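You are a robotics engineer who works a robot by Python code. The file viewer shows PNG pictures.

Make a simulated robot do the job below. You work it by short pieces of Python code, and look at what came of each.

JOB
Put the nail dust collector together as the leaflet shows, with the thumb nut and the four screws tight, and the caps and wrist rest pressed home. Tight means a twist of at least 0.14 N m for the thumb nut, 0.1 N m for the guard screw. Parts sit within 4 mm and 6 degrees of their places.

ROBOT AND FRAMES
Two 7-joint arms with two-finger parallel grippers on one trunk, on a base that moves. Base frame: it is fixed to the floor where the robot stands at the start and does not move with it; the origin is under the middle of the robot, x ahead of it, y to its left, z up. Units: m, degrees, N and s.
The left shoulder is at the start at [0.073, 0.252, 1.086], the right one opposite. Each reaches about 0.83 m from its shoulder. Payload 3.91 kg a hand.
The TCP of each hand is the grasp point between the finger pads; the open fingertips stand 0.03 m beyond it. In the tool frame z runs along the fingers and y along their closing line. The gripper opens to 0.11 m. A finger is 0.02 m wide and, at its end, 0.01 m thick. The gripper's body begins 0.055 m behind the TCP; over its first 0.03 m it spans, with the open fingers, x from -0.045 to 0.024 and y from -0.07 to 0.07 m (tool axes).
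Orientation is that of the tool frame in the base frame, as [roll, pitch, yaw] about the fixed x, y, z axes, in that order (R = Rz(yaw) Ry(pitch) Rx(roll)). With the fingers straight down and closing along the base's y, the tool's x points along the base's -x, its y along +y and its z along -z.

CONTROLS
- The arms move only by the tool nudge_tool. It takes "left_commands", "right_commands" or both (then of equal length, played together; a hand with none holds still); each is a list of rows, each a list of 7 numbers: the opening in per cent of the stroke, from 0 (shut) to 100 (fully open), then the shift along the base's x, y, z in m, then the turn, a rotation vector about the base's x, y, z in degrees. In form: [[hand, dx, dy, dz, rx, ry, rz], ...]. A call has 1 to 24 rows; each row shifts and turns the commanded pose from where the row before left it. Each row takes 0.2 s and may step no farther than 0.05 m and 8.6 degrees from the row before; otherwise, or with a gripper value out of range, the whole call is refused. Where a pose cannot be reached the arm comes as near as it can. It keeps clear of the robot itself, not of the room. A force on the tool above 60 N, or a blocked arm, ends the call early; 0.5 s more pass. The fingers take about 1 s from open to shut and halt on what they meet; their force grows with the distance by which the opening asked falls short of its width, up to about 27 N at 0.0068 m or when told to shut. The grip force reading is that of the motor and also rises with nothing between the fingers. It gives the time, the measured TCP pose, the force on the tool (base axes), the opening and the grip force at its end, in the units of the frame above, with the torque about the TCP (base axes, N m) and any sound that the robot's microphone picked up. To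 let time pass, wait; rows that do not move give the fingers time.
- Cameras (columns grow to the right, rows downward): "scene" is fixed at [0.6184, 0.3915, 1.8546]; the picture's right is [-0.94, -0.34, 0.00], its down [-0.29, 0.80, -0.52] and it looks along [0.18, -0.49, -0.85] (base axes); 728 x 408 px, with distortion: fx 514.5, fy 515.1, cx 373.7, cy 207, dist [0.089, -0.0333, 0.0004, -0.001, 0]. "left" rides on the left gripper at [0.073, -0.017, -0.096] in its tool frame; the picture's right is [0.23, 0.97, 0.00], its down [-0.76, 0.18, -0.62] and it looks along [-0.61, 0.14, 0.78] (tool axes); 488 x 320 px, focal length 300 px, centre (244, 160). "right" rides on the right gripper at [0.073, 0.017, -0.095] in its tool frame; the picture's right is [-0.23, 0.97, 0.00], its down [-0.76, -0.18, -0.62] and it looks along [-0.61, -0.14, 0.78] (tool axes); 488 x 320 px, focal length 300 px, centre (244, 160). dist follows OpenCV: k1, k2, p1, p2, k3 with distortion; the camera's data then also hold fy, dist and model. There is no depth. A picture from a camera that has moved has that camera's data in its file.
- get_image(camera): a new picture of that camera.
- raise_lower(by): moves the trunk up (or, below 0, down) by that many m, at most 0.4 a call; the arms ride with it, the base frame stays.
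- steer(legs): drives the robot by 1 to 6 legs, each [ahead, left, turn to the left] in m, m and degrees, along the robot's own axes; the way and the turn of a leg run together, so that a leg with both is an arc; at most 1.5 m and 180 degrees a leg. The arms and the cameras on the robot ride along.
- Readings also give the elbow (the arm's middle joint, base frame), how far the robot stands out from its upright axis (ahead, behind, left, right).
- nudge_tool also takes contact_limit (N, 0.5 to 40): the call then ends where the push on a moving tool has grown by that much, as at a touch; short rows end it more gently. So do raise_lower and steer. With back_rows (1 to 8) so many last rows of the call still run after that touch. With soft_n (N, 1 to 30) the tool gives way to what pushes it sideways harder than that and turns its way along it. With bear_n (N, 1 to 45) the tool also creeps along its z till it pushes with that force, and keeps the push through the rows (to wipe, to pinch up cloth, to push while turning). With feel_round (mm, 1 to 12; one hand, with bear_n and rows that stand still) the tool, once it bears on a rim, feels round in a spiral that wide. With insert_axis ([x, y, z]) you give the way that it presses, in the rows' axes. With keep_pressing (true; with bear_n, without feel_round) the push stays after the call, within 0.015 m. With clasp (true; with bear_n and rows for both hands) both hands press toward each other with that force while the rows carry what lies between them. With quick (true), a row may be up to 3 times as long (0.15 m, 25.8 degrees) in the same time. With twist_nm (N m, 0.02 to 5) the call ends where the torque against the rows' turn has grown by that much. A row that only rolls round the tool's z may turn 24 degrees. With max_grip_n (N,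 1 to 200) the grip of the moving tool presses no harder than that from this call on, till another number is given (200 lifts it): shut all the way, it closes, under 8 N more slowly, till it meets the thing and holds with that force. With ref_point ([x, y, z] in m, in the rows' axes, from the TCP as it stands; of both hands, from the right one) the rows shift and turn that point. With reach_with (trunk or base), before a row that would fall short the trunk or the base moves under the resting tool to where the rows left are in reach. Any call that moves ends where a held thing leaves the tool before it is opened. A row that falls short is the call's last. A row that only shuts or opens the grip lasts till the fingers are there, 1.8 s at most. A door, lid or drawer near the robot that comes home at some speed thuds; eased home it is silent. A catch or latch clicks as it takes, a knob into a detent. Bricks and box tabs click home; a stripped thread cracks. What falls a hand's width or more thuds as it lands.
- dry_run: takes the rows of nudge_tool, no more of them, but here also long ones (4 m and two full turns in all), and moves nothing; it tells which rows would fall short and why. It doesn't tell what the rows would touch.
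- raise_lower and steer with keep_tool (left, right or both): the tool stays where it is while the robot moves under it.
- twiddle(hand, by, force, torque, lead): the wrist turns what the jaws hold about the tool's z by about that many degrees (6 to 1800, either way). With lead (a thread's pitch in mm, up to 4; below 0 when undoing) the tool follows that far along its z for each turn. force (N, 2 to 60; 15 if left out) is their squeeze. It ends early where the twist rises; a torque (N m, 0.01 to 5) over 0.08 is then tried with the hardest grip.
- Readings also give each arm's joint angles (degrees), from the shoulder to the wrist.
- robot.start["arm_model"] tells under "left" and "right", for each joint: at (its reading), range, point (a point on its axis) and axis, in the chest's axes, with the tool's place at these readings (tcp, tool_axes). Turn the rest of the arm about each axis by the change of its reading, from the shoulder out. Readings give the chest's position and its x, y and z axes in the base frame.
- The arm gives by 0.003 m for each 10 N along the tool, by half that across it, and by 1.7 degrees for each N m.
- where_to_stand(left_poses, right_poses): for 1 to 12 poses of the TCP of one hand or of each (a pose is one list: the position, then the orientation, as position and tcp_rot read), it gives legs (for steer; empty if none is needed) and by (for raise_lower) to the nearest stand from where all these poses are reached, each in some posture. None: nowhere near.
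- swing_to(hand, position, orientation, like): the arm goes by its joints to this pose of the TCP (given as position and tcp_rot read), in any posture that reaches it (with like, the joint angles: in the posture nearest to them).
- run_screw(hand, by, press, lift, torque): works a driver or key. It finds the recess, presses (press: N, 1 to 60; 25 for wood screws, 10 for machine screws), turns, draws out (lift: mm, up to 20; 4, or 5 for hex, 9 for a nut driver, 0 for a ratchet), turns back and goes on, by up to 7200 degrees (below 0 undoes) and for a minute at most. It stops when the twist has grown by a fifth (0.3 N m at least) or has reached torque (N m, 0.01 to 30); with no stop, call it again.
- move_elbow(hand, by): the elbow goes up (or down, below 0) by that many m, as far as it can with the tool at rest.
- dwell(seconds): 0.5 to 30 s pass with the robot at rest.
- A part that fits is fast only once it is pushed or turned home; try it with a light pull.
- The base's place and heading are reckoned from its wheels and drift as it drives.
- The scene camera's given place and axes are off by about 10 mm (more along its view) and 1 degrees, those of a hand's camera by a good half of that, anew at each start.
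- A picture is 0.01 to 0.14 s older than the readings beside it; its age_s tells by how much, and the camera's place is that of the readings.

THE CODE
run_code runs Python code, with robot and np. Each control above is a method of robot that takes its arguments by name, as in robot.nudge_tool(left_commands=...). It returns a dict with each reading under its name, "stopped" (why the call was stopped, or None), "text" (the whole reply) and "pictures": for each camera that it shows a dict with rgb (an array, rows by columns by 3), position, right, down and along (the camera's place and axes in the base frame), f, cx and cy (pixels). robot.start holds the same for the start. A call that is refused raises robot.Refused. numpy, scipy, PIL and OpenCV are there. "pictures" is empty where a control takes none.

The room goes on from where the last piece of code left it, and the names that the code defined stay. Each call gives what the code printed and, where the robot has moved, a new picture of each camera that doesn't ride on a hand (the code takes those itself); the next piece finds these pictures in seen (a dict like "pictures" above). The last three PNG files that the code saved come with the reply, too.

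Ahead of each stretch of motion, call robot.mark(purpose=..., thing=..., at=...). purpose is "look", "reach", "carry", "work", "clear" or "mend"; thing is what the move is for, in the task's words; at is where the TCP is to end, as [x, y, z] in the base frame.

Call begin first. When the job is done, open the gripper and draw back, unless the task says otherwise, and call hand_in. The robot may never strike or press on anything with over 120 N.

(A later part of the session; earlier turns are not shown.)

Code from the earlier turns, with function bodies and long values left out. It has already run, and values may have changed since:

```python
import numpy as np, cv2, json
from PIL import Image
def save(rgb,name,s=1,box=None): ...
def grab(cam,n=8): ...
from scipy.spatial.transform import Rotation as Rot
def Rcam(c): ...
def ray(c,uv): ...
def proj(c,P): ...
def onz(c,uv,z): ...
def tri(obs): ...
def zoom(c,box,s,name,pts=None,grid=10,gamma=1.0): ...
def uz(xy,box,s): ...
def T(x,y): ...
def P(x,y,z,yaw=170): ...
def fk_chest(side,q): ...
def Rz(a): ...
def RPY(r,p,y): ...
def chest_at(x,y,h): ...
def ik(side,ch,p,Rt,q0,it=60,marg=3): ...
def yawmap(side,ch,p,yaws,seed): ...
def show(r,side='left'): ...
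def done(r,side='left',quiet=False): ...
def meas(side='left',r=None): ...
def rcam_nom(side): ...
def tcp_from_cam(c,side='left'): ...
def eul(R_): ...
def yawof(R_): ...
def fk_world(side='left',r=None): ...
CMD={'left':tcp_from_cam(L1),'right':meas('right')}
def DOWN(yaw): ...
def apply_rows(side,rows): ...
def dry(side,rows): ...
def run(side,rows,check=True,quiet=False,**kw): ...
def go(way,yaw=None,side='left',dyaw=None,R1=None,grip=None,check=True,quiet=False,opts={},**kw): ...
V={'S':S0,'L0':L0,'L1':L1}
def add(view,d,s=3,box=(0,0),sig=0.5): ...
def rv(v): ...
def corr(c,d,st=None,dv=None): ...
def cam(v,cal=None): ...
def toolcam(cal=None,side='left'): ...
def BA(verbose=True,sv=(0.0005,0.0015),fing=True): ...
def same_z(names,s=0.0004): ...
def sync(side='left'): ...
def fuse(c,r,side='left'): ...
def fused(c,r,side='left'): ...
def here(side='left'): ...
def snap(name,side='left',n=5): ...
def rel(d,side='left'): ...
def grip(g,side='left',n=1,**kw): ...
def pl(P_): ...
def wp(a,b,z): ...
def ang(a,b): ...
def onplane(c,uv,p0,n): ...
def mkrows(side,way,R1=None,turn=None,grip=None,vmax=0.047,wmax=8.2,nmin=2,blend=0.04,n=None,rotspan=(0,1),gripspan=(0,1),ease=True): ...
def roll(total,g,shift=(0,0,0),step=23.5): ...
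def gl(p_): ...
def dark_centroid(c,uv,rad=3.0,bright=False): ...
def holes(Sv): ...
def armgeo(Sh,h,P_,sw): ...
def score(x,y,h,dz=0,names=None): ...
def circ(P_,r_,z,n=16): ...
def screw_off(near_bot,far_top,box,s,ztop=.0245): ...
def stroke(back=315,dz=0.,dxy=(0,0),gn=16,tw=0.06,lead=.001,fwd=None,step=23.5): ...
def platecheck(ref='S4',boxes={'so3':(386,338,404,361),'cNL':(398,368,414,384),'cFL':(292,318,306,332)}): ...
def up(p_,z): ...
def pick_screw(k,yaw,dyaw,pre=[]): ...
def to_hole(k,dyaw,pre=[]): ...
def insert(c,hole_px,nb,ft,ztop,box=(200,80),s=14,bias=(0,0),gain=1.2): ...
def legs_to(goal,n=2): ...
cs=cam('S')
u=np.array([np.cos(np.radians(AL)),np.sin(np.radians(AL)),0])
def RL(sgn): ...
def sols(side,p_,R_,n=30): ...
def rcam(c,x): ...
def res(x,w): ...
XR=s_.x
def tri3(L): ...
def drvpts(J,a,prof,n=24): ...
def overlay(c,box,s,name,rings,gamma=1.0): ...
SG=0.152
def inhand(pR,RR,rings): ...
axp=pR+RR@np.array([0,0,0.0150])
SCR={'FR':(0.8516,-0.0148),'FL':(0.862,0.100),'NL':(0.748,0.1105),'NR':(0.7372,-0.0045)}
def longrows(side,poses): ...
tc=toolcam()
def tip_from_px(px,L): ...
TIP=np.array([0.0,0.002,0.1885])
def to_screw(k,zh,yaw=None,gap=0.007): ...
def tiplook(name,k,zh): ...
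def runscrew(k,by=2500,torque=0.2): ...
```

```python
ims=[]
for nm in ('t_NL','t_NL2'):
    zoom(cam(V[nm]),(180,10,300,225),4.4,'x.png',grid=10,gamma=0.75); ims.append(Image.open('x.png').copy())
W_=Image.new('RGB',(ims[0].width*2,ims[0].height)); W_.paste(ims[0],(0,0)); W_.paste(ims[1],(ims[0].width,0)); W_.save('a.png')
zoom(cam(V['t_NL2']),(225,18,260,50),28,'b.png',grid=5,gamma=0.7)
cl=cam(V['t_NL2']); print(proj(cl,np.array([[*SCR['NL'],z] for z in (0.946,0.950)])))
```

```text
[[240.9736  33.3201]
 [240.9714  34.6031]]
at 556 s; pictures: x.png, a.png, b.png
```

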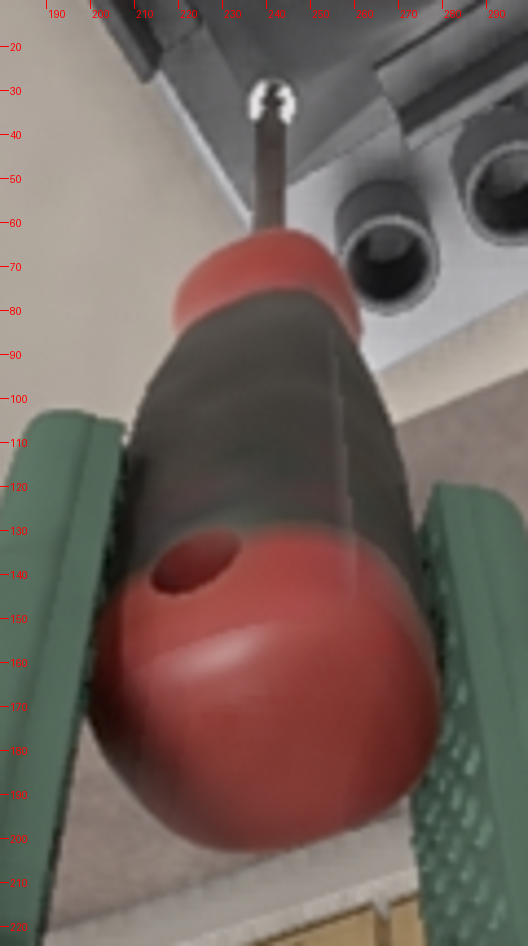

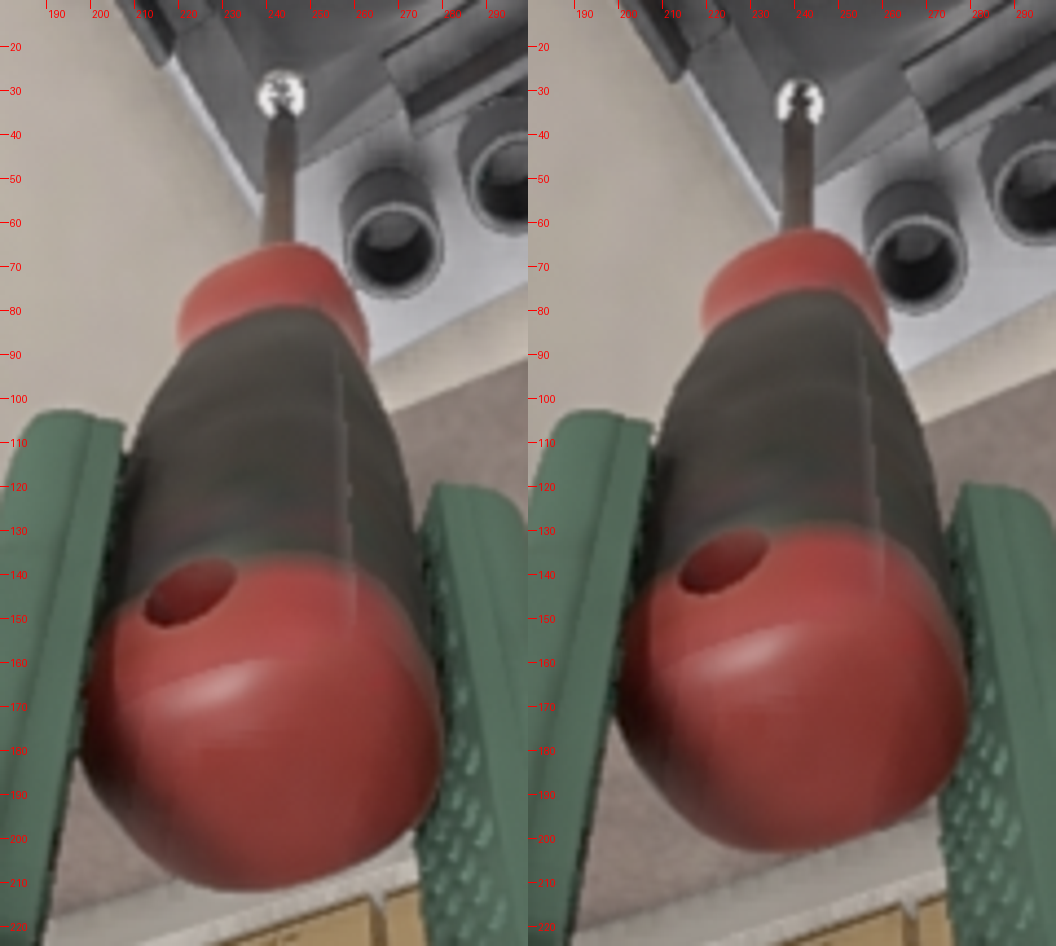

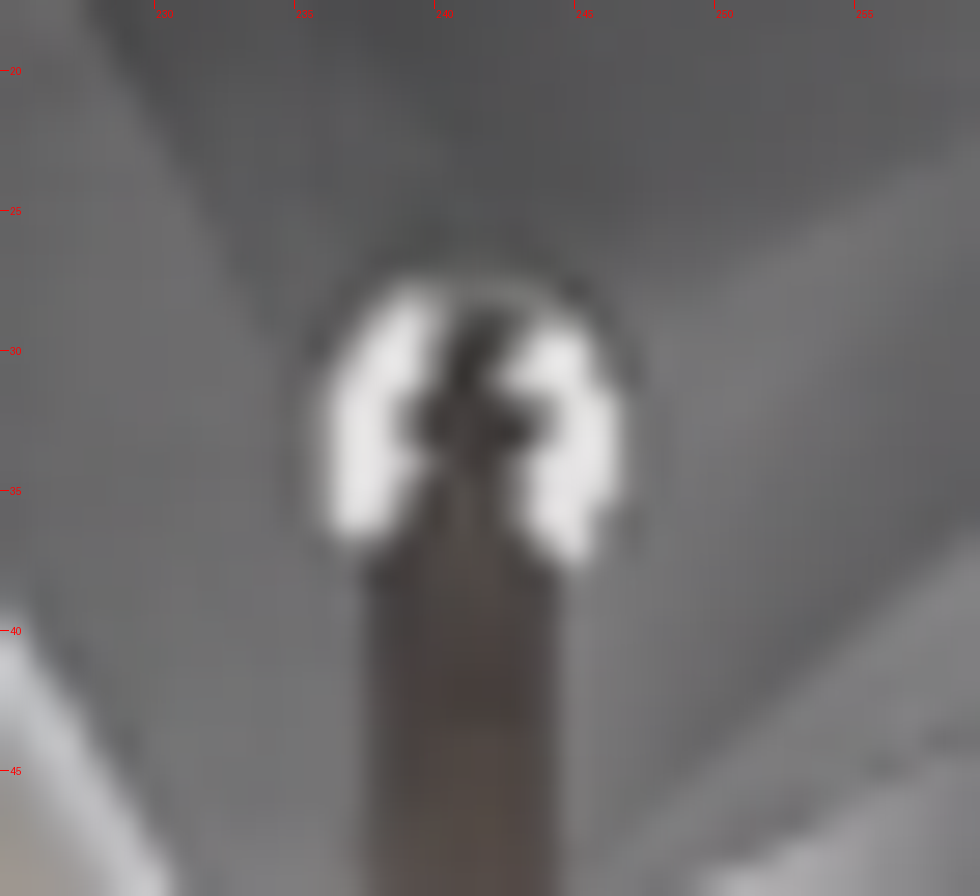

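```python
TIP=np.array([-0.0003,-0.0002,0.194])
r=to_screw('FL',0.950,gap=0.006)
cl=tiplook('t_FL','FL',0.950)
zoom(cl,(180,10,300,225),4.4,'b.png',grid=10,gamma=0.75)
```

```text
t 557.6 stopped: None
  left position=[0.8603, 0.0979, 1.1499] tcp_rot=[-179.6, 0.1, -48.1] wrist_force=[-0.3, 0.1, -1.5] torque=[0.0, 0.0, 0.02] width=0.0325 grasp_force=26.7 joint angles=[149.0, 31.7, -92.4, 68.5, -72.0, 110.1, -3.6] elbow=[0.6364, 0.2772, 1.228]
  >> left joints allow a turn about the tool's z of: [170.0, -180.0]
  cam-tcp [0.8607 0.0979 1.1496] yaw 311.9 minus cmd mm [-1.4 -1.7 -0.4] deg [ 0.29 -0.26 -0.04]
tip [0.8615 0.0993 0.9556] px [[240.9, 31.8], [240.0, 30.1]]
at 558 s; pictures: scene, a.png, b.png
```

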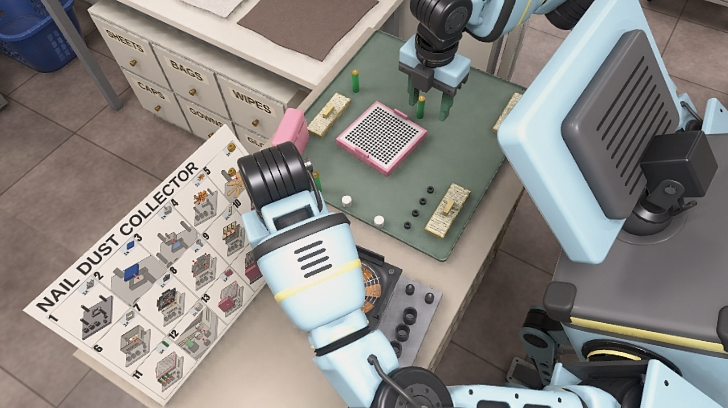

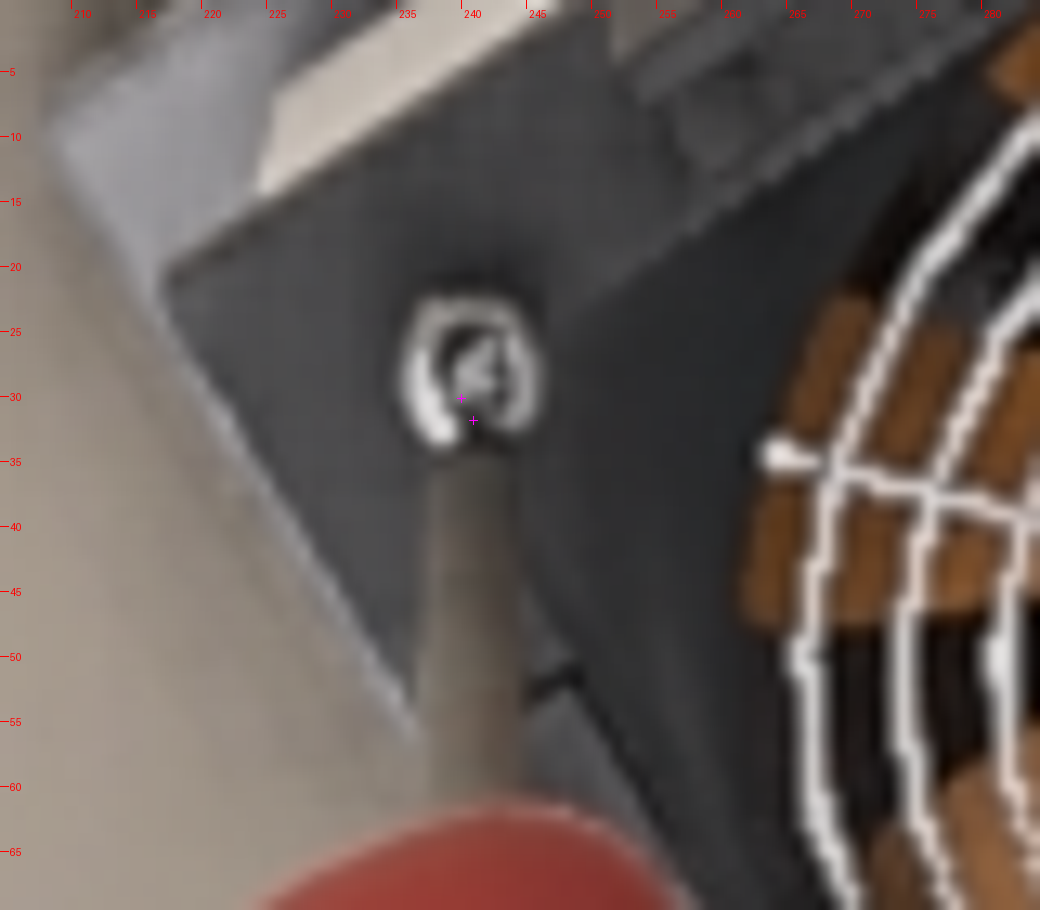

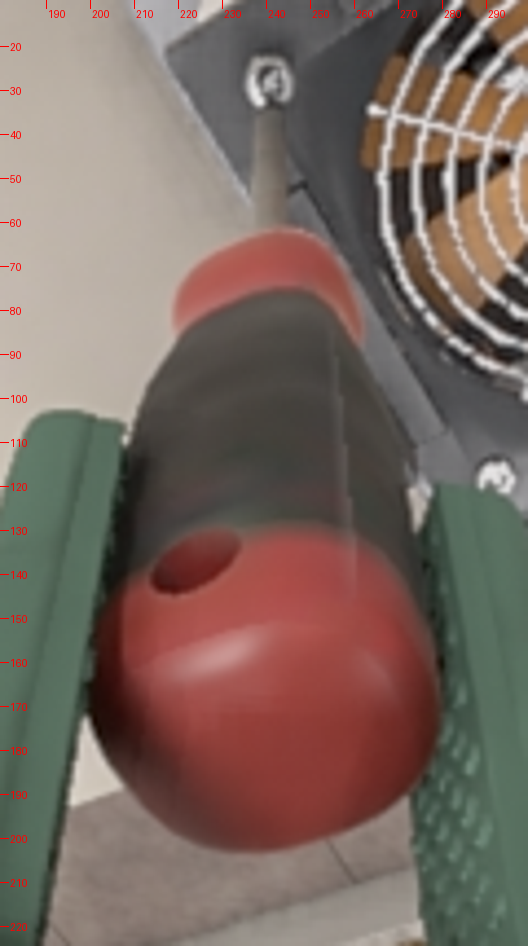

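```python
hs=onz(cl,(240.7,28.3),0.9495); pL,RLL=here('left'); d=hs-(pL+RLL@TIP); d[2]=0; print(hs,d)
r=go([CMD['left'][0]+d])
pL,RLL=here('left'); print((pL+RLL@TIP-hs)*1000)
r=runscrew('FL',by=2200)
```

```text
[0.8628 0.0986 0.9495] [ 0.0013 -0.0006  0.    ]
t 558.2 stopped: None
  left position=[0.8626, 0.098, 1.1503] tcp_rot=[-179.8, 0.0, -48.3] wrist_force=[0.4, 0.0, -2.0] torque=[0.0, 0.01, -0.04] width=0.0325 grasp_force=26.9 joint angles=[148.9, 31.4, -92.4, 67.8, -72.1, 110.1, -4.0] elbow=[0.6379, 0.2749, 1.2244]
  >> left joints allow a turn about the tool's z of: [170.0, -180.0]
  cam-tcp [0.8623 0.0978 1.1497] yaw 311.8 minus cmd mm [-1.1 -1.2 -0.3] deg [ 0.15 -0.19 -0.14]
[0.0279 0.0326 6.1613]
t 624.1 stopped: None
  left position=[0.8602, 0.1007, 1.1465] tcp_rot=[-179.9, 0.4, 174.2] wrist_force=[-0.3, -0.7, -0.1] torque=[0.0, 0.0, -0.02] width=0.0325 grasp_force=27.0 joint angles=[142.8, 31.8, -80.7, 68.7, -79.3, 115.3, -139.8] elbow=[0.6467, 0.2811, 1.197]
  >> turned: 786.0
turned: 786.0
tip [0.8627 0.0991 0.9521]
at 624 s; pictures: scene, a.png
```

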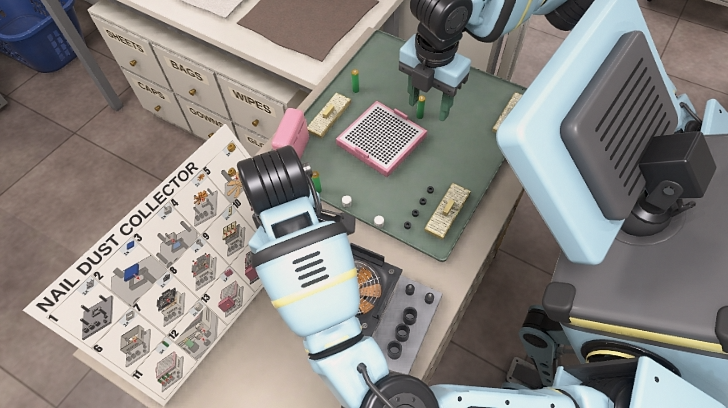

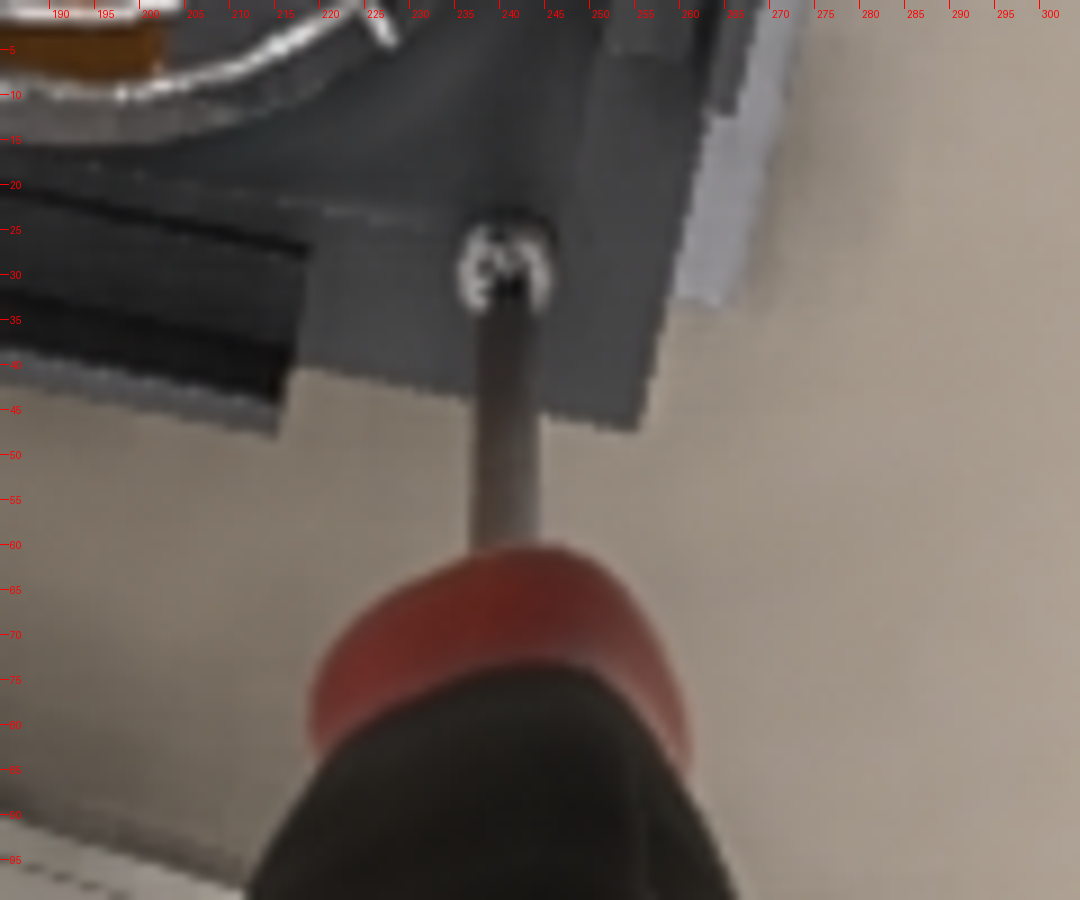

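```python
cl=cam(V['t_FL2']); zoom(cl,(180,10,300,225),4.4,'a.png',grid=10,gamma=0.75)
for dz in (0,0.003,0.006,0.009,0.012,0.018):
    print(dz,proj(tc,np.array([[0.0135,0,0.079+dz],[0.0167,0,0.006+dz],[-0.011,0,-0.0135+dz]])).round(1)[:,1])
```

```text
0 [ 64.9 127.  210.3]
0.003 [ 63.1 123.  204.7]
0.006 [ 61.2 119.2 199.4]
0.009 [ 59.4 115.4 194.3]
0.012 [ 57.7 111.9 189.3]
0.018 [ 54.3 105.1 179.9]
at 624 s; pictures: a.png
```

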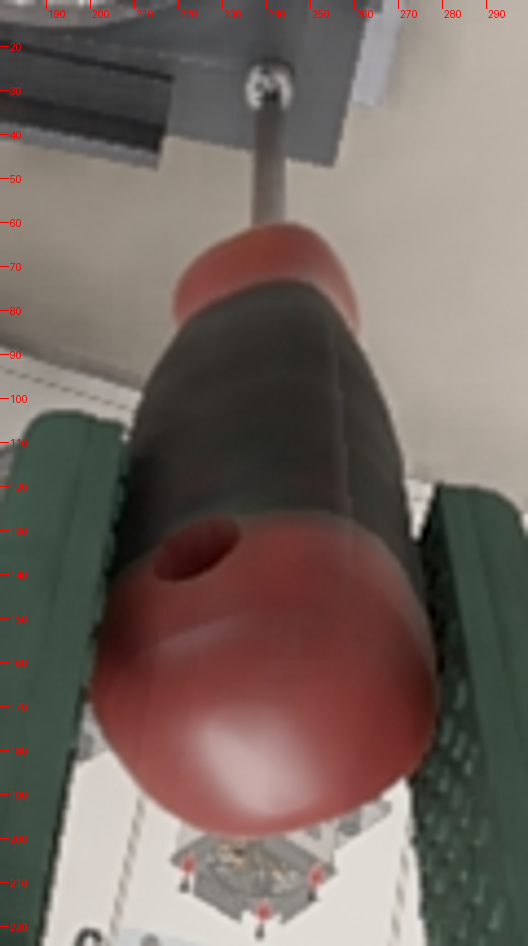

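```python
TIP=np.array([0.0,-0.0003,0.196])
r=runscrew('FL',by=1500)
zoom(cam(V['t_FL2']),(180,10,300,225),4.4,'b.png',grid=10,gamma=0.75)
```

```text
t 668.4 stopped: the twist has grown
  left position=[0.8621, 0.1001, 1.1408] tcp_rot=[-179.8, 0.2, -124.4] wrist_force=[-0.1, 0.2, -0.2] torque=[0.02, 0.14, 0.02] width=0.0325 grasp_force=27.2 joint angles=[146.2, 32.4, -87.9, 69.5, -74.9, 111.5, -78.9] elbow=[0.6419, 0.2796, 1.2075]
  >> turned: 905.0 | stopped: the twist has grown
turned: 905.0
stopped: the twist has grown
tip [0.8628 0.0996 0.9439]
at 668 s; pictures: scene, a.png, b.png
```

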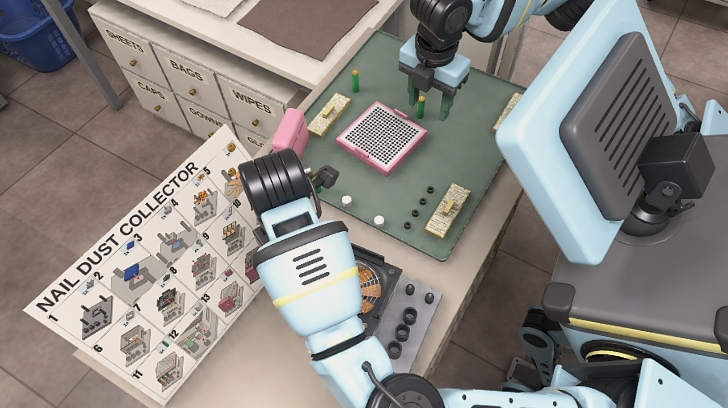

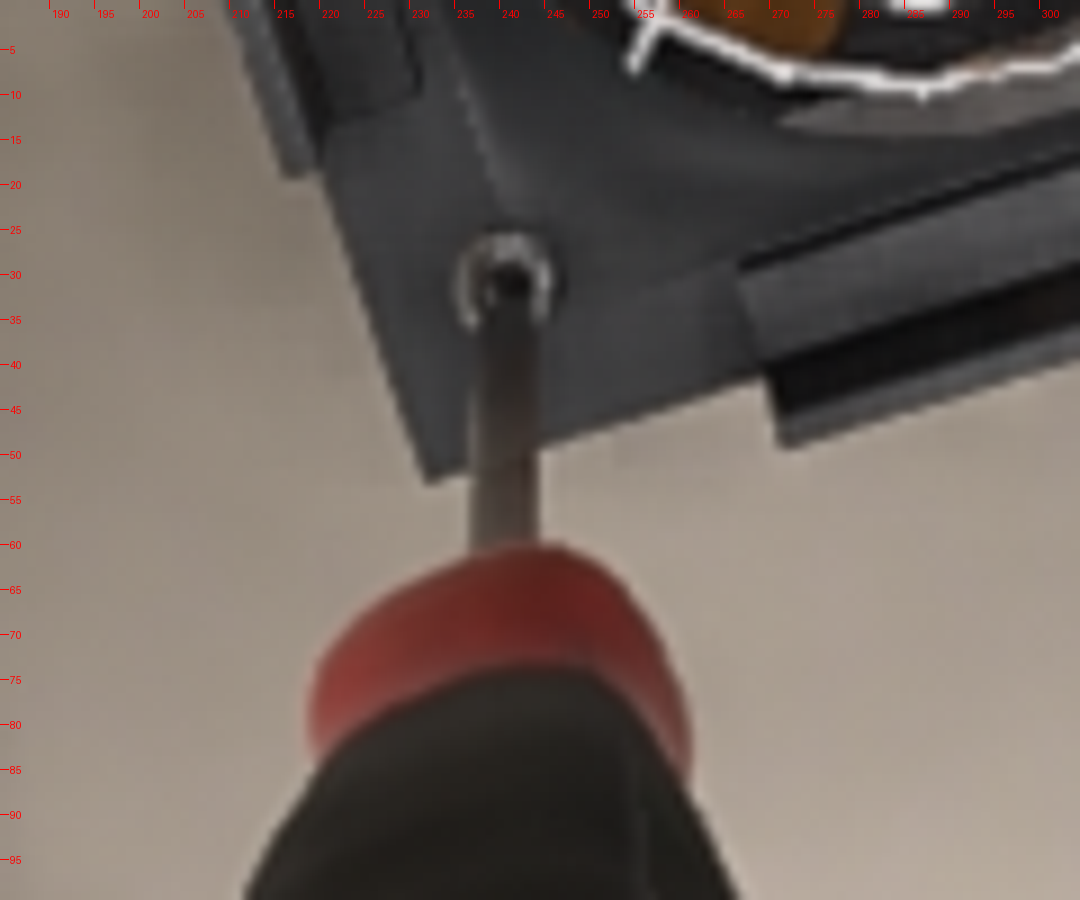

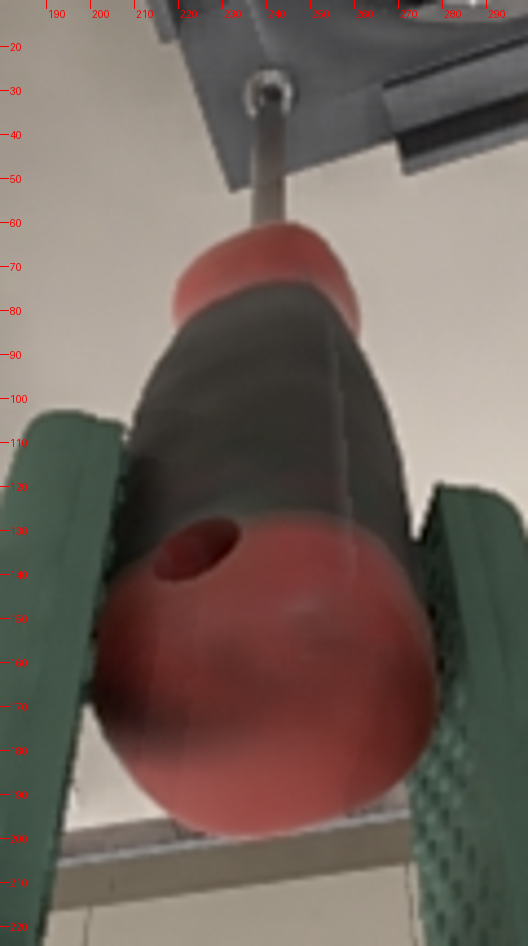

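```python
r=to_screw('NR',0.950,yaw=265,gap=0.006)
cl=tiplook('t_NR','NR',0.950)
zoom(cl,(0,0,488,320),2.2,'b.png',grid=50)
```

```text
t 670.7 stopped: None
  left position=[0.7348, -0.0047, 1.1527] tcp_rot=[-179.7, 0.2, -95.0] wrist_force=[-0.4, 0.0, -1.4] torque=[0.01, 0.01, 0.0] width=0.0325 grasp_force=27.1 joint angles=[155.0, 29.7, -90.2, 93.9, -59.1, 104.0, -22.0] elbow=[0.6227, 0.2702, 1.2519]
  >> left joints allow a turn about the tool's z of: [150.0, -200.0]
  cam-tcp [ 0.7353 -0.0053  1.1515] yaw 265.0 minus cmd mm [-1.6 -0.8 -0.5] deg [ 0.09 -0.37 -0.01]
tip [ 0.7368 -0.005   0.9555] px [[240.9, 30.8], [240.5, 29.7]]
at 671 s; pictures: scene, a.png, b.png
```

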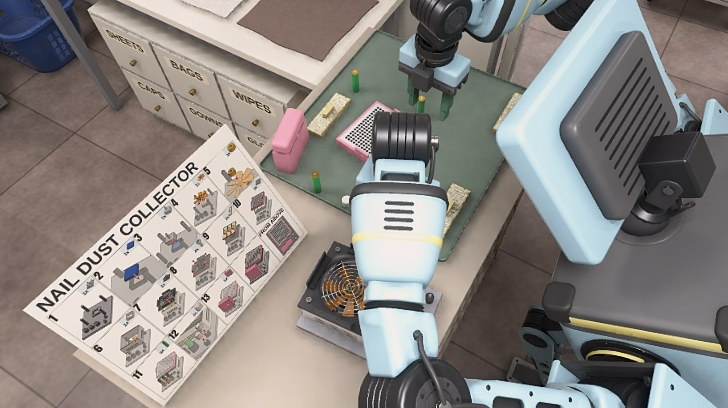

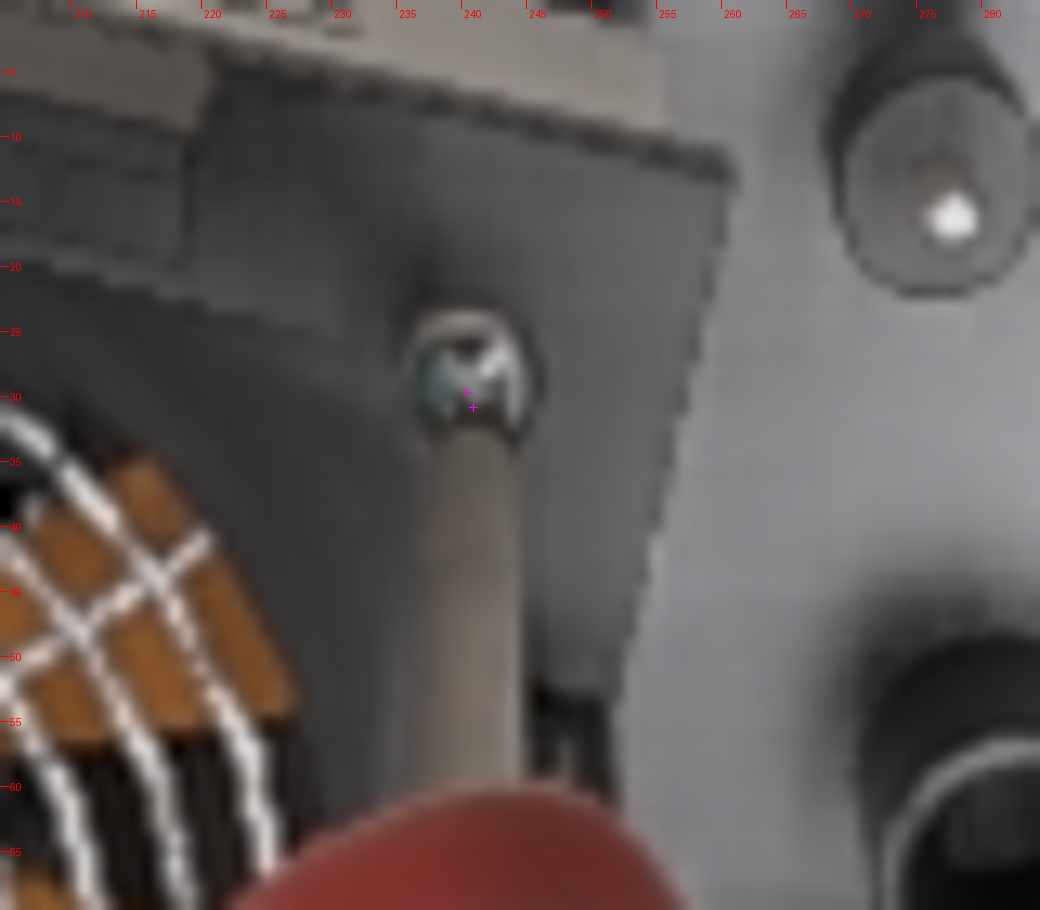

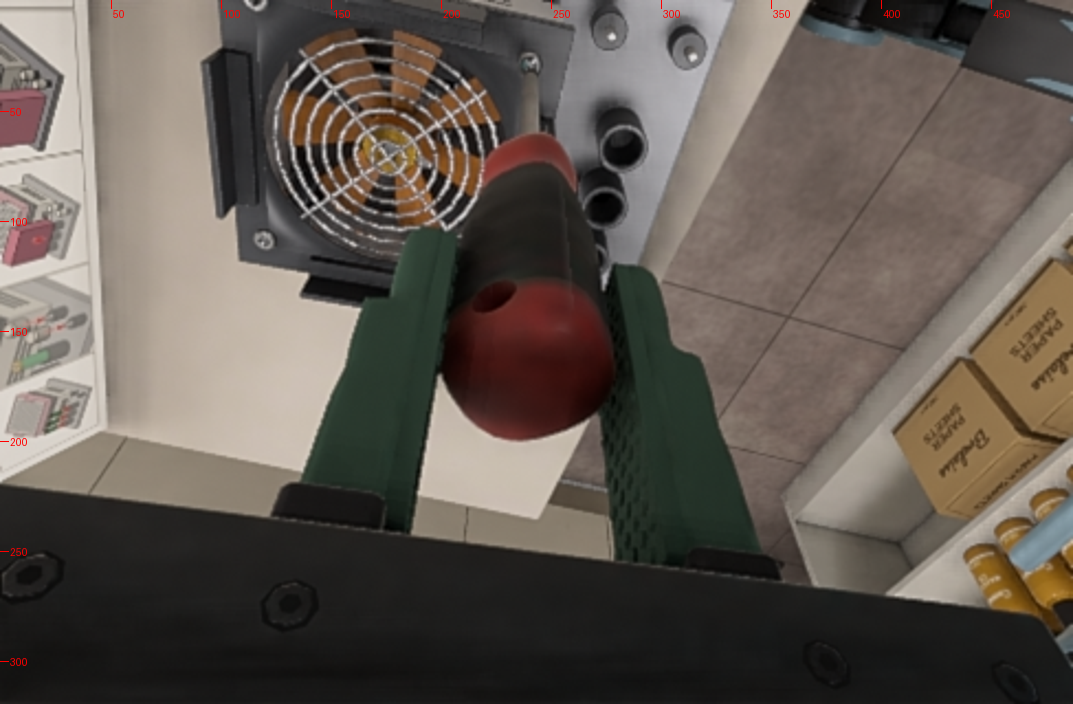

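```python
r=runscrew('NR',by=2200)
zoom(cam(V['t_NR2']),(180,10,300,225),4.4,'b.png',grid=10,gamma=0.75)
```

```text
t 735.6 stopped: None
  left position=[0.738, -0.0045, 1.1459] tcp_rot=[179.7, 0.0, 160.4] wrist_force=[-1.0, -0.3, -1.4] torque=[-0.02, 0.0, 0.03] width=0.0325 grasp_force=27.6 joint angles=[139.2, 27.7, -69.9, 94.5, -69.8, 116.3, -120.1] elbow=[0.6598, 0.2545, 1.1894]
  >> turned: 938.0
turned: 938.0
tip [ 0.7383 -0.0045  0.9497]
at 736 s; pictures: scene, a.png, b.png
```

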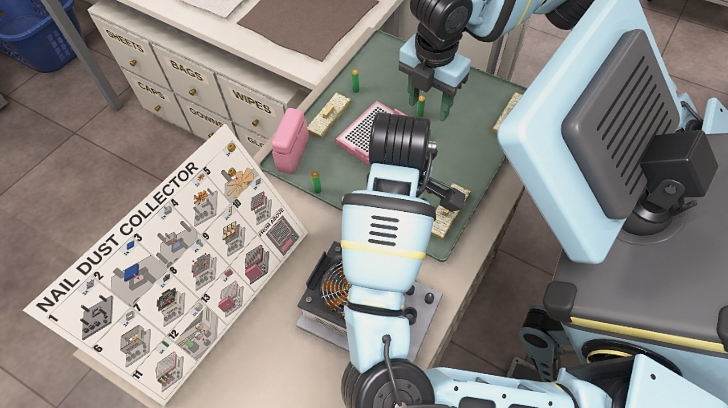

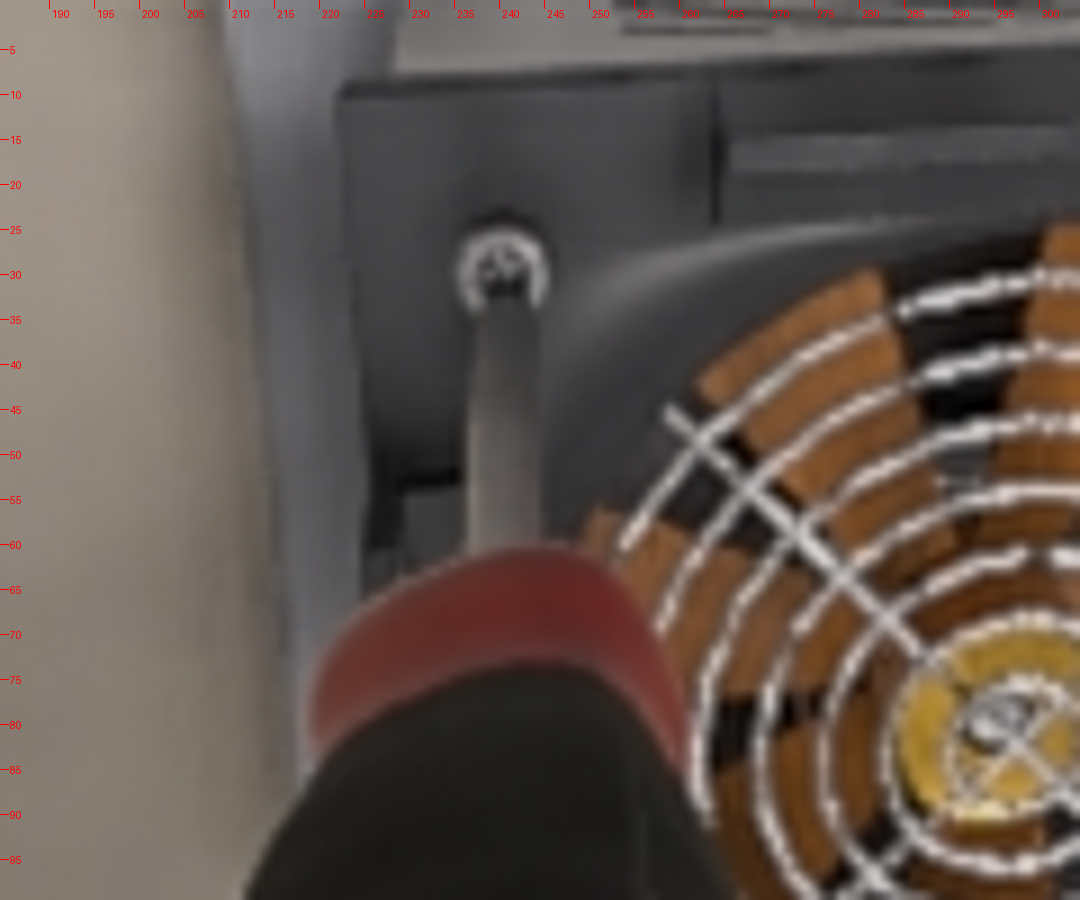

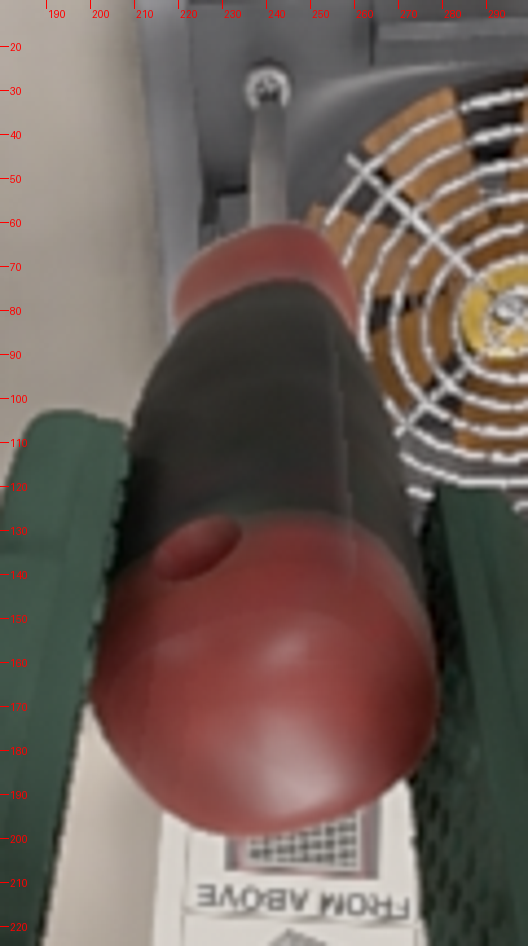

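```python
r=runscrew('NR',by=1500)
zoom(cam(V['t_NR2']),(180,10,300,225),4.4,'b.png',grid=10,gamma=0.75)
```

```text
t 782.2 stopped: the twist has grown
  left position=[0.7371, -0.0032, 1.1442] tcp_rot=[179.8, -0.2, -72.4] wrist_force=[0.3, 0.4, 0.9] torque=[-0.01, 0.0, -0.07] width=0.0325 grasp_force=27.2 joint angles=[146.1, 29.8, -79.9, 94.8, -64.8, 109.4, 4.1] elbow=[0.6428, 0.266, 1.2175]
  >> turned: 690.0 | stopped: the twist has grown
turned: 690.0
stopped: the twist has grown
tip [ 0.737  -0.0042  0.9479]
at 782 s; pictures: scene, a.png, b.png
```

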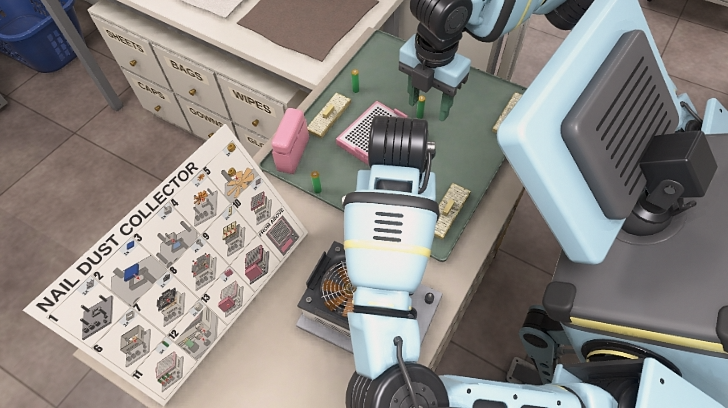

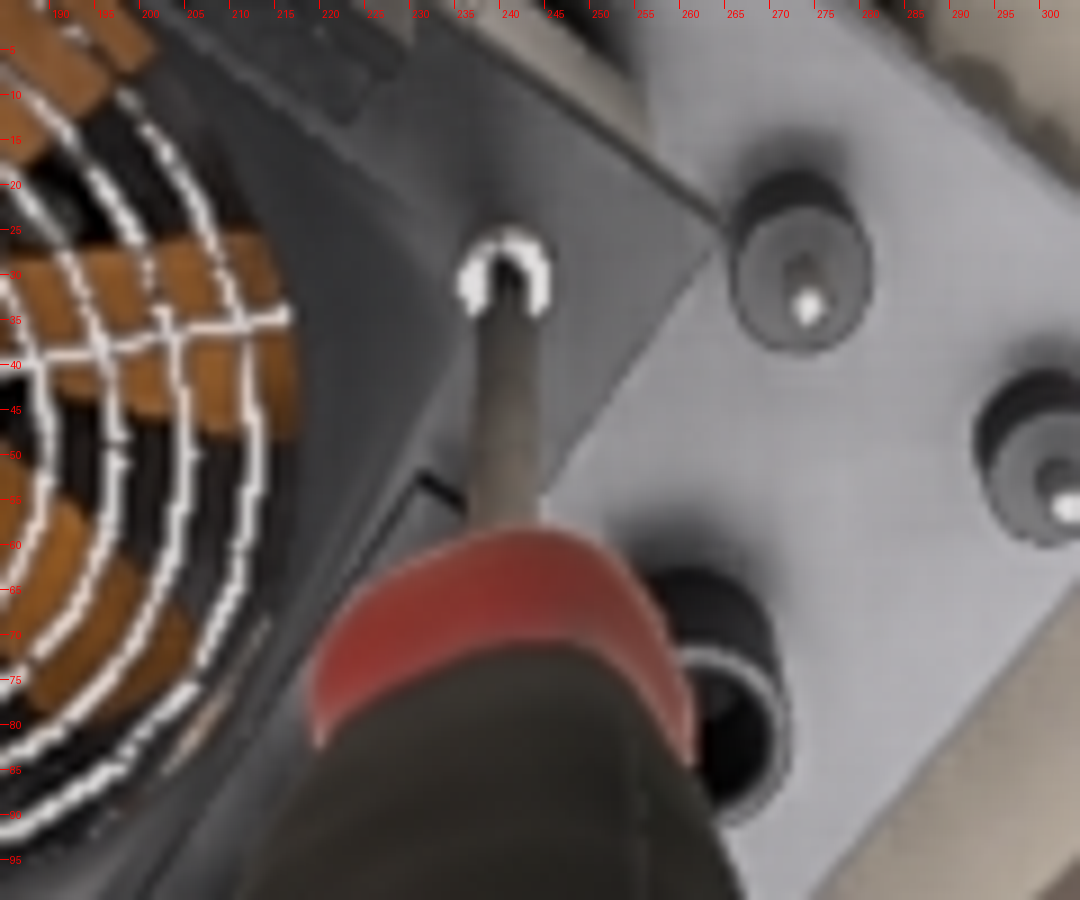

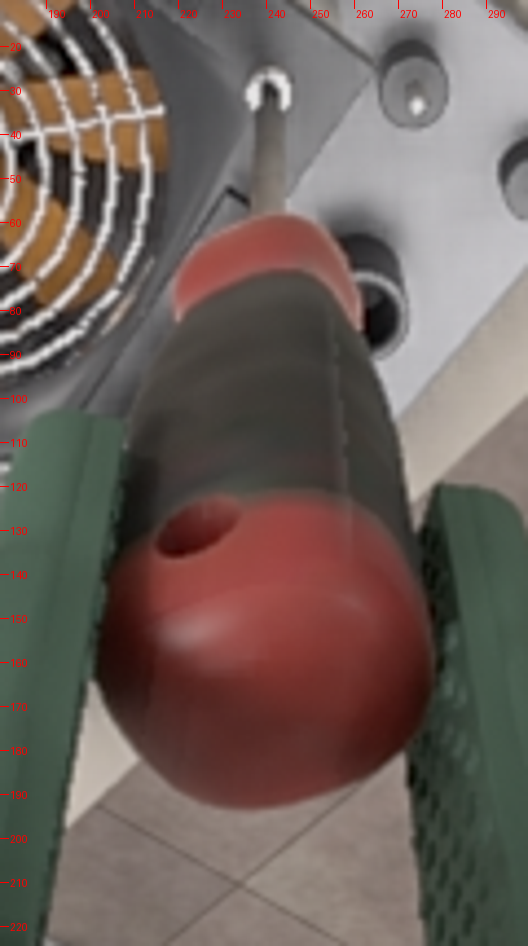

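```python
TIP=np.array([0.0,-0.0003,0.200])
LH3=axp-u*(TIP[2]-SG); print(LH3)
p0=CMD['left'][0]
rows=mkrows('left',[up(p0,1.178),np.array([0.785,-0.085,1.135]),LH3],R1=RL(-1),rotspan=(0.14,0.97),wmax=8.4,blend=0.03)
def track(side,rows,pts):
    p,R_=CMD[side]; tr=[]
    for w in rows:
        p=p+np.array(w[1:4]); R_=Rot.from_rotvec(np.radians(w[4:])).as_matrix()@R_; tr.append(np.concatenate([p+R_@np.array(q) for q in pts]))
    return np.array(tr)
print(len(rows)); print(np.round(track('left',rows,[(0,0,0),TIP,(0.073,-0.017,-0.096)]),3)); print(dry('left',rows))
```

```text
[ 0.7847 -0.1539  1.0849]
24
[[ 0.737 -0.004  1.146  0.737 -0.004  0.946  0.775 -0.068  1.242]
 [ 0.737 -0.004  1.152  0.737 -0.004  0.952  0.775 -0.068  1.248]
 [ 0.737 -0.004  1.162  0.737 -0.005  0.962  0.776 -0.068  1.258]
 [ 0.74  -0.009  1.17   0.74  -0.01   0.97   0.779 -0.073  1.266]
 [ 0.745 -0.018  1.169  0.759 -0.033  0.971  0.771 -0.078  1.272]
 [ 0.75  -0.026  1.166  0.778 -0.058  0.971  0.762 -0.08   1.275]
 [ 0.755 -0.034  1.162  0.794 -0.084  0.972  0.753 -0.08   1.275]
 [ 0.76  -0.042  1.158  0.807 -0.11   0.976  0.745 -0.079  1.273]
 [ 0.764 -0.05   1.154  0.819 -0.136  0.981  0.738 -0.076  1.269]
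 [ 0.769 -0.058  1.149  0.827 -0.162  0.989  0.731 -0.072  1.264]
 [ 0.774 -0.066  1.145  0.834 -0.187  0.997  0.726 -0.068  1.257]
 [ 0.778 -0.074  1.14   0.836 -0.211  1.007  0.722 -0.063  1.248]
 [ 0.781 -0.082  1.135  0.836 -0.234  1.017  0.719 -0.058  1.237]
 [ 0.783 -0.091  1.13   0.831 -0.256  1.028  0.716 -0.052  1.225]
 [ 0.784 -0.099  1.125  0.824 -0.275  1.039  0.715 -0.048  1.21 ]
 [ 0.785 -0.107  1.119  0.813 -0.293  1.049  0.714 -0.043  1.194]
 [ 0.785 -0.116  1.113  0.8   -0.308  1.059  0.716 -0.039  1.178]
 [ 0.785 -0.124  1.107  0.786 -0.32   1.068  0.719 -0.037  1.16 ]
 [ 0.785 -0.132  1.101  0.769 -0.33   1.076  0.724 -0.035  1.142]
 [ 0.785 -0.14   1.095  0.752 -0.337  1.083  0.73  -0.035  1.124]
 [ 0.785 -0.147  1.09   0.737 -0.341  1.088  0.737 -0.037  1.109]
 [ 0.785 -0.151  1.087  0.733 -0.345  1.087  0.739 -0.04   1.104]
 [ 0.785 -0.153  1.085  0.733 -0.347  1.086  0.739 -0.042  1.102]
 [ 0.785 -0.154  1.085  0.733 -0.347  1.085  0.739 -0.042  1.102]]
every row is in reach
at 782 s; pictures: scene
```

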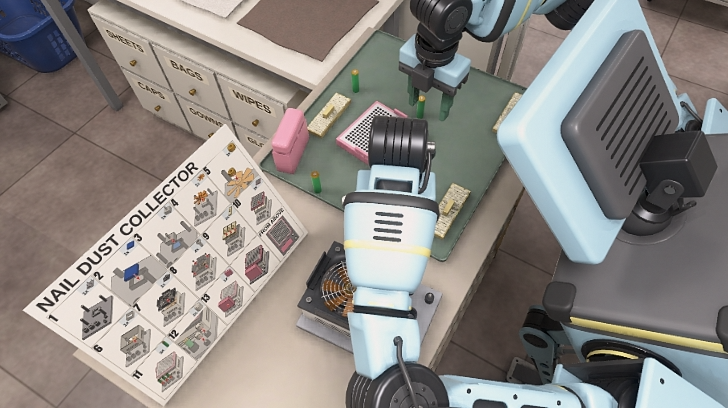

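```python
rows=mkrows('left',[up(p0,1.19),np.array([0.785,-0.085,1.14]),LH3],R1=RL(-1),rotspan=(0.17,0.98),wmax=8.55,blend=0.025)
print(len(rows)); print(np.round(track('left',rows,[TIP])[:8],3))
robot.mark(purpose='carry',thing='screwdriver',at=[float(x) for x in LH3])
r=run('left',rows)
cl=snap('l_back'); pL,RLL=here('left')
axl=np.array([pL+RLL@np.array([0,0,z]) for z in (-0.0055,0.048,0.099,0.2)])
zoom(cl,(0,0,488,320),2.2,'a.png',pts=proj(cl,axl),grid=50)
c=rcam(snap('r_back','right'),XR); zoom(c,(0,0,488,320),2.2,'b.png',pts=proj(c,axl),grid=50)
```

```text
24
[[ 0.737 -0.004  0.946]
 [ 0.737 -0.004  0.953]
 [ 0.737 -0.004  0.964]
 [ 0.738 -0.005  0.975]
 [ 0.746 -0.017  0.982]
 [ 0.767 -0.042  0.982]
 [ 0.784 -0.068  0.981]
 [ 0.8   -0.095  0.983]]
t 787.2 stopped: None
  left position=[0.7836, -0.1534, 1.0846] tcp_rot=[-89.8, -0.2, 165.3] wrist_force=[0.3, 0.0, -1.3] torque=[0.09, -0.01, 0.02] width=0.0325 grasp_force=27.0 joint angles=[89.9, 22.6, -43.3, 92.3, -54.2, 56.9, -142.8] elbow=[0.6517, 0.2377, 0.9379]
  >> left joints allow a turn about the tool's z of: [30.0, -360.0]
  cam-tcp [ 0.7837 -0.154   1.0846] yaw 165.3 minus cmd mm [-0.9 -0.1 -0.3] deg [-0.15  0.21  0.31]
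at 787 s; pictures: scene, a.png, b.png
```

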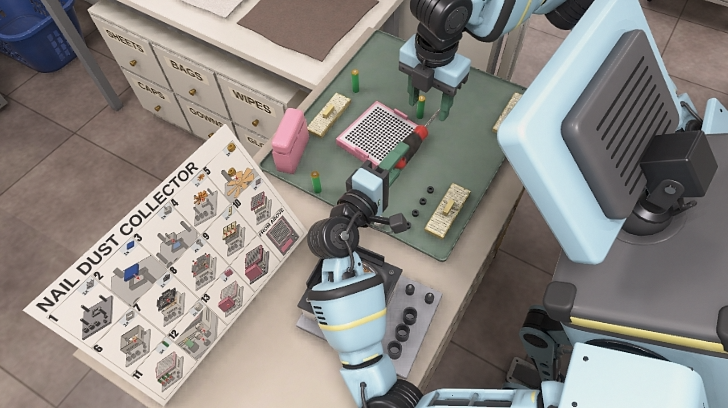

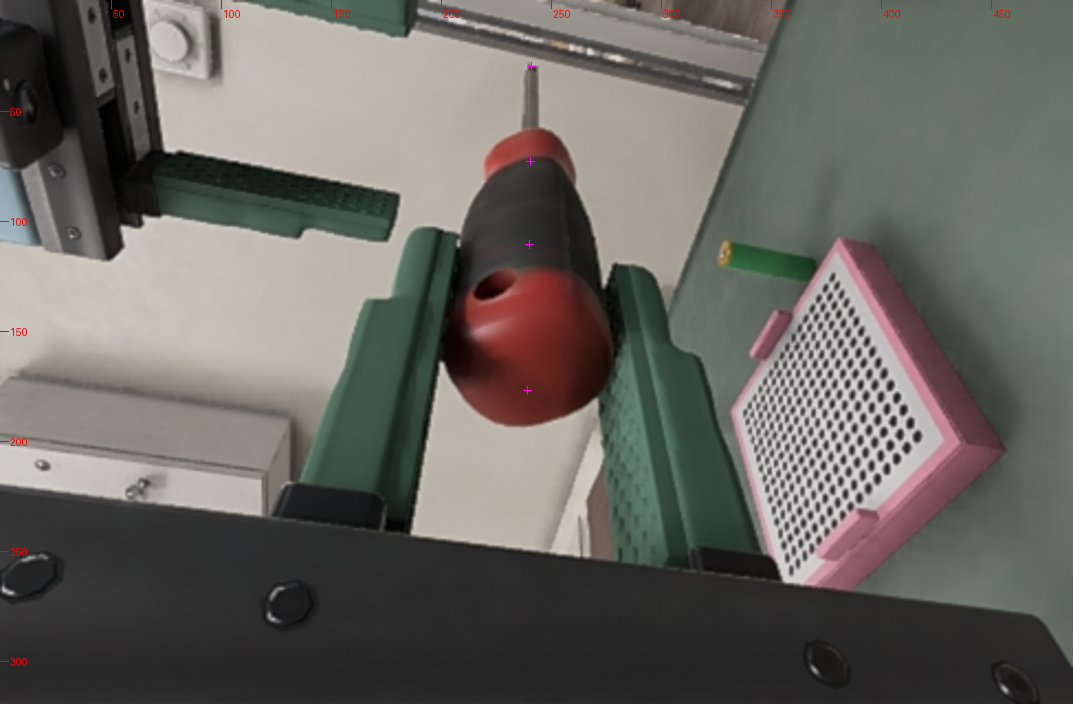

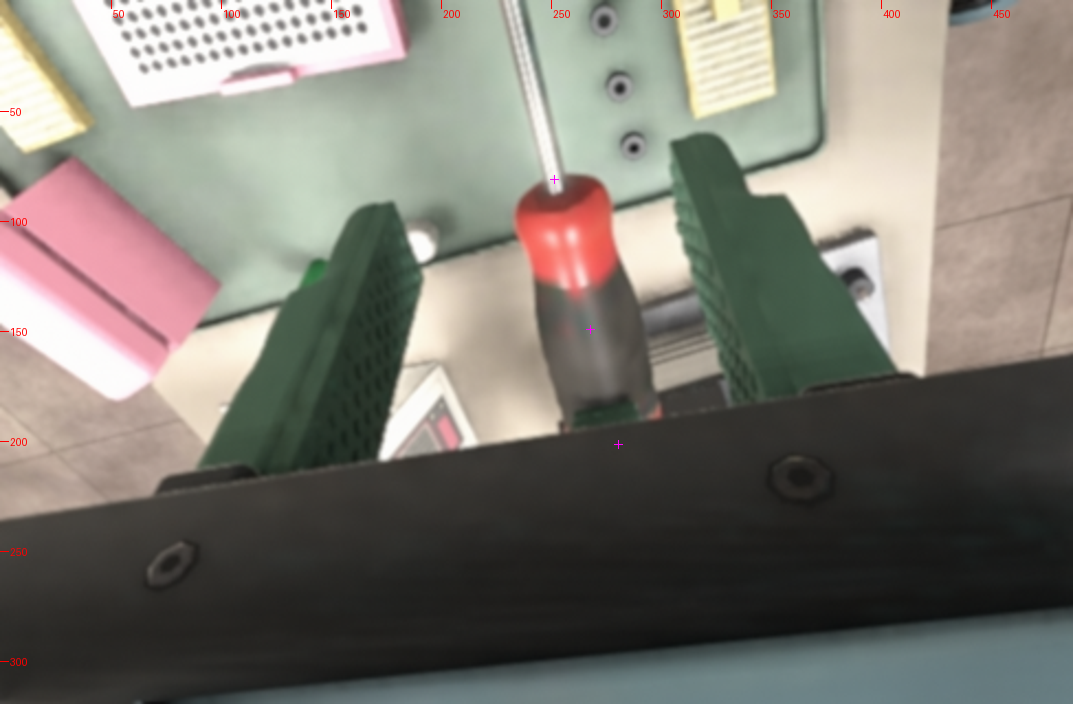

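```python
robot.mark(purpose='carry',thing='screwdriver',at=[float(x) for x in LH3])
r=robot.move_elbow(hand='left',by=0.1); done(r,'left'); print(here('left'))
V['S5']=grab('scene',6); c2=dict(cs); c2['rgb']=V['S5']['rgb']
pts_=np.array([[0.6816,0.0435,0.901],[0.6847,0.0793,0.901],[0.6881,0.1148,0.901],[0.6575,-0.006,0.8993],[0.6991,-0.010,0.8993]]+[[x,y,0.946] for x,y in SCR.values()])
zoom(c2,(280,220,460,400),5.5,'a.png',pts=proj(cs,pts_),grid=20)
```

```text
t 788.8 stopped: None
  left position=[0.784, -0.1548, 1.0834] tcp_rot=[-89.9, -0.2, 165.2] wrist_force=[0.7, 0.2, -0.9] torque=[0.06, -0.04, 0.03] width=0.0325 grasp_force=26.9 joint angles=[111.5, 33.3, -76.7, 91.8, -16.4, 43.4, -167.8] elbow=[0.6642, 0.284, 1.0437]
(array([ 0.7846, -0.1552,  1.0831]), array([[-0.9664, -0.0039, -0.2569],
       [ 0.2569, -0.0011, -0.9664],
       [ 0.0035, -1.    ,  0.0021]]))
at 789 s; pictures: scene, a.png
```

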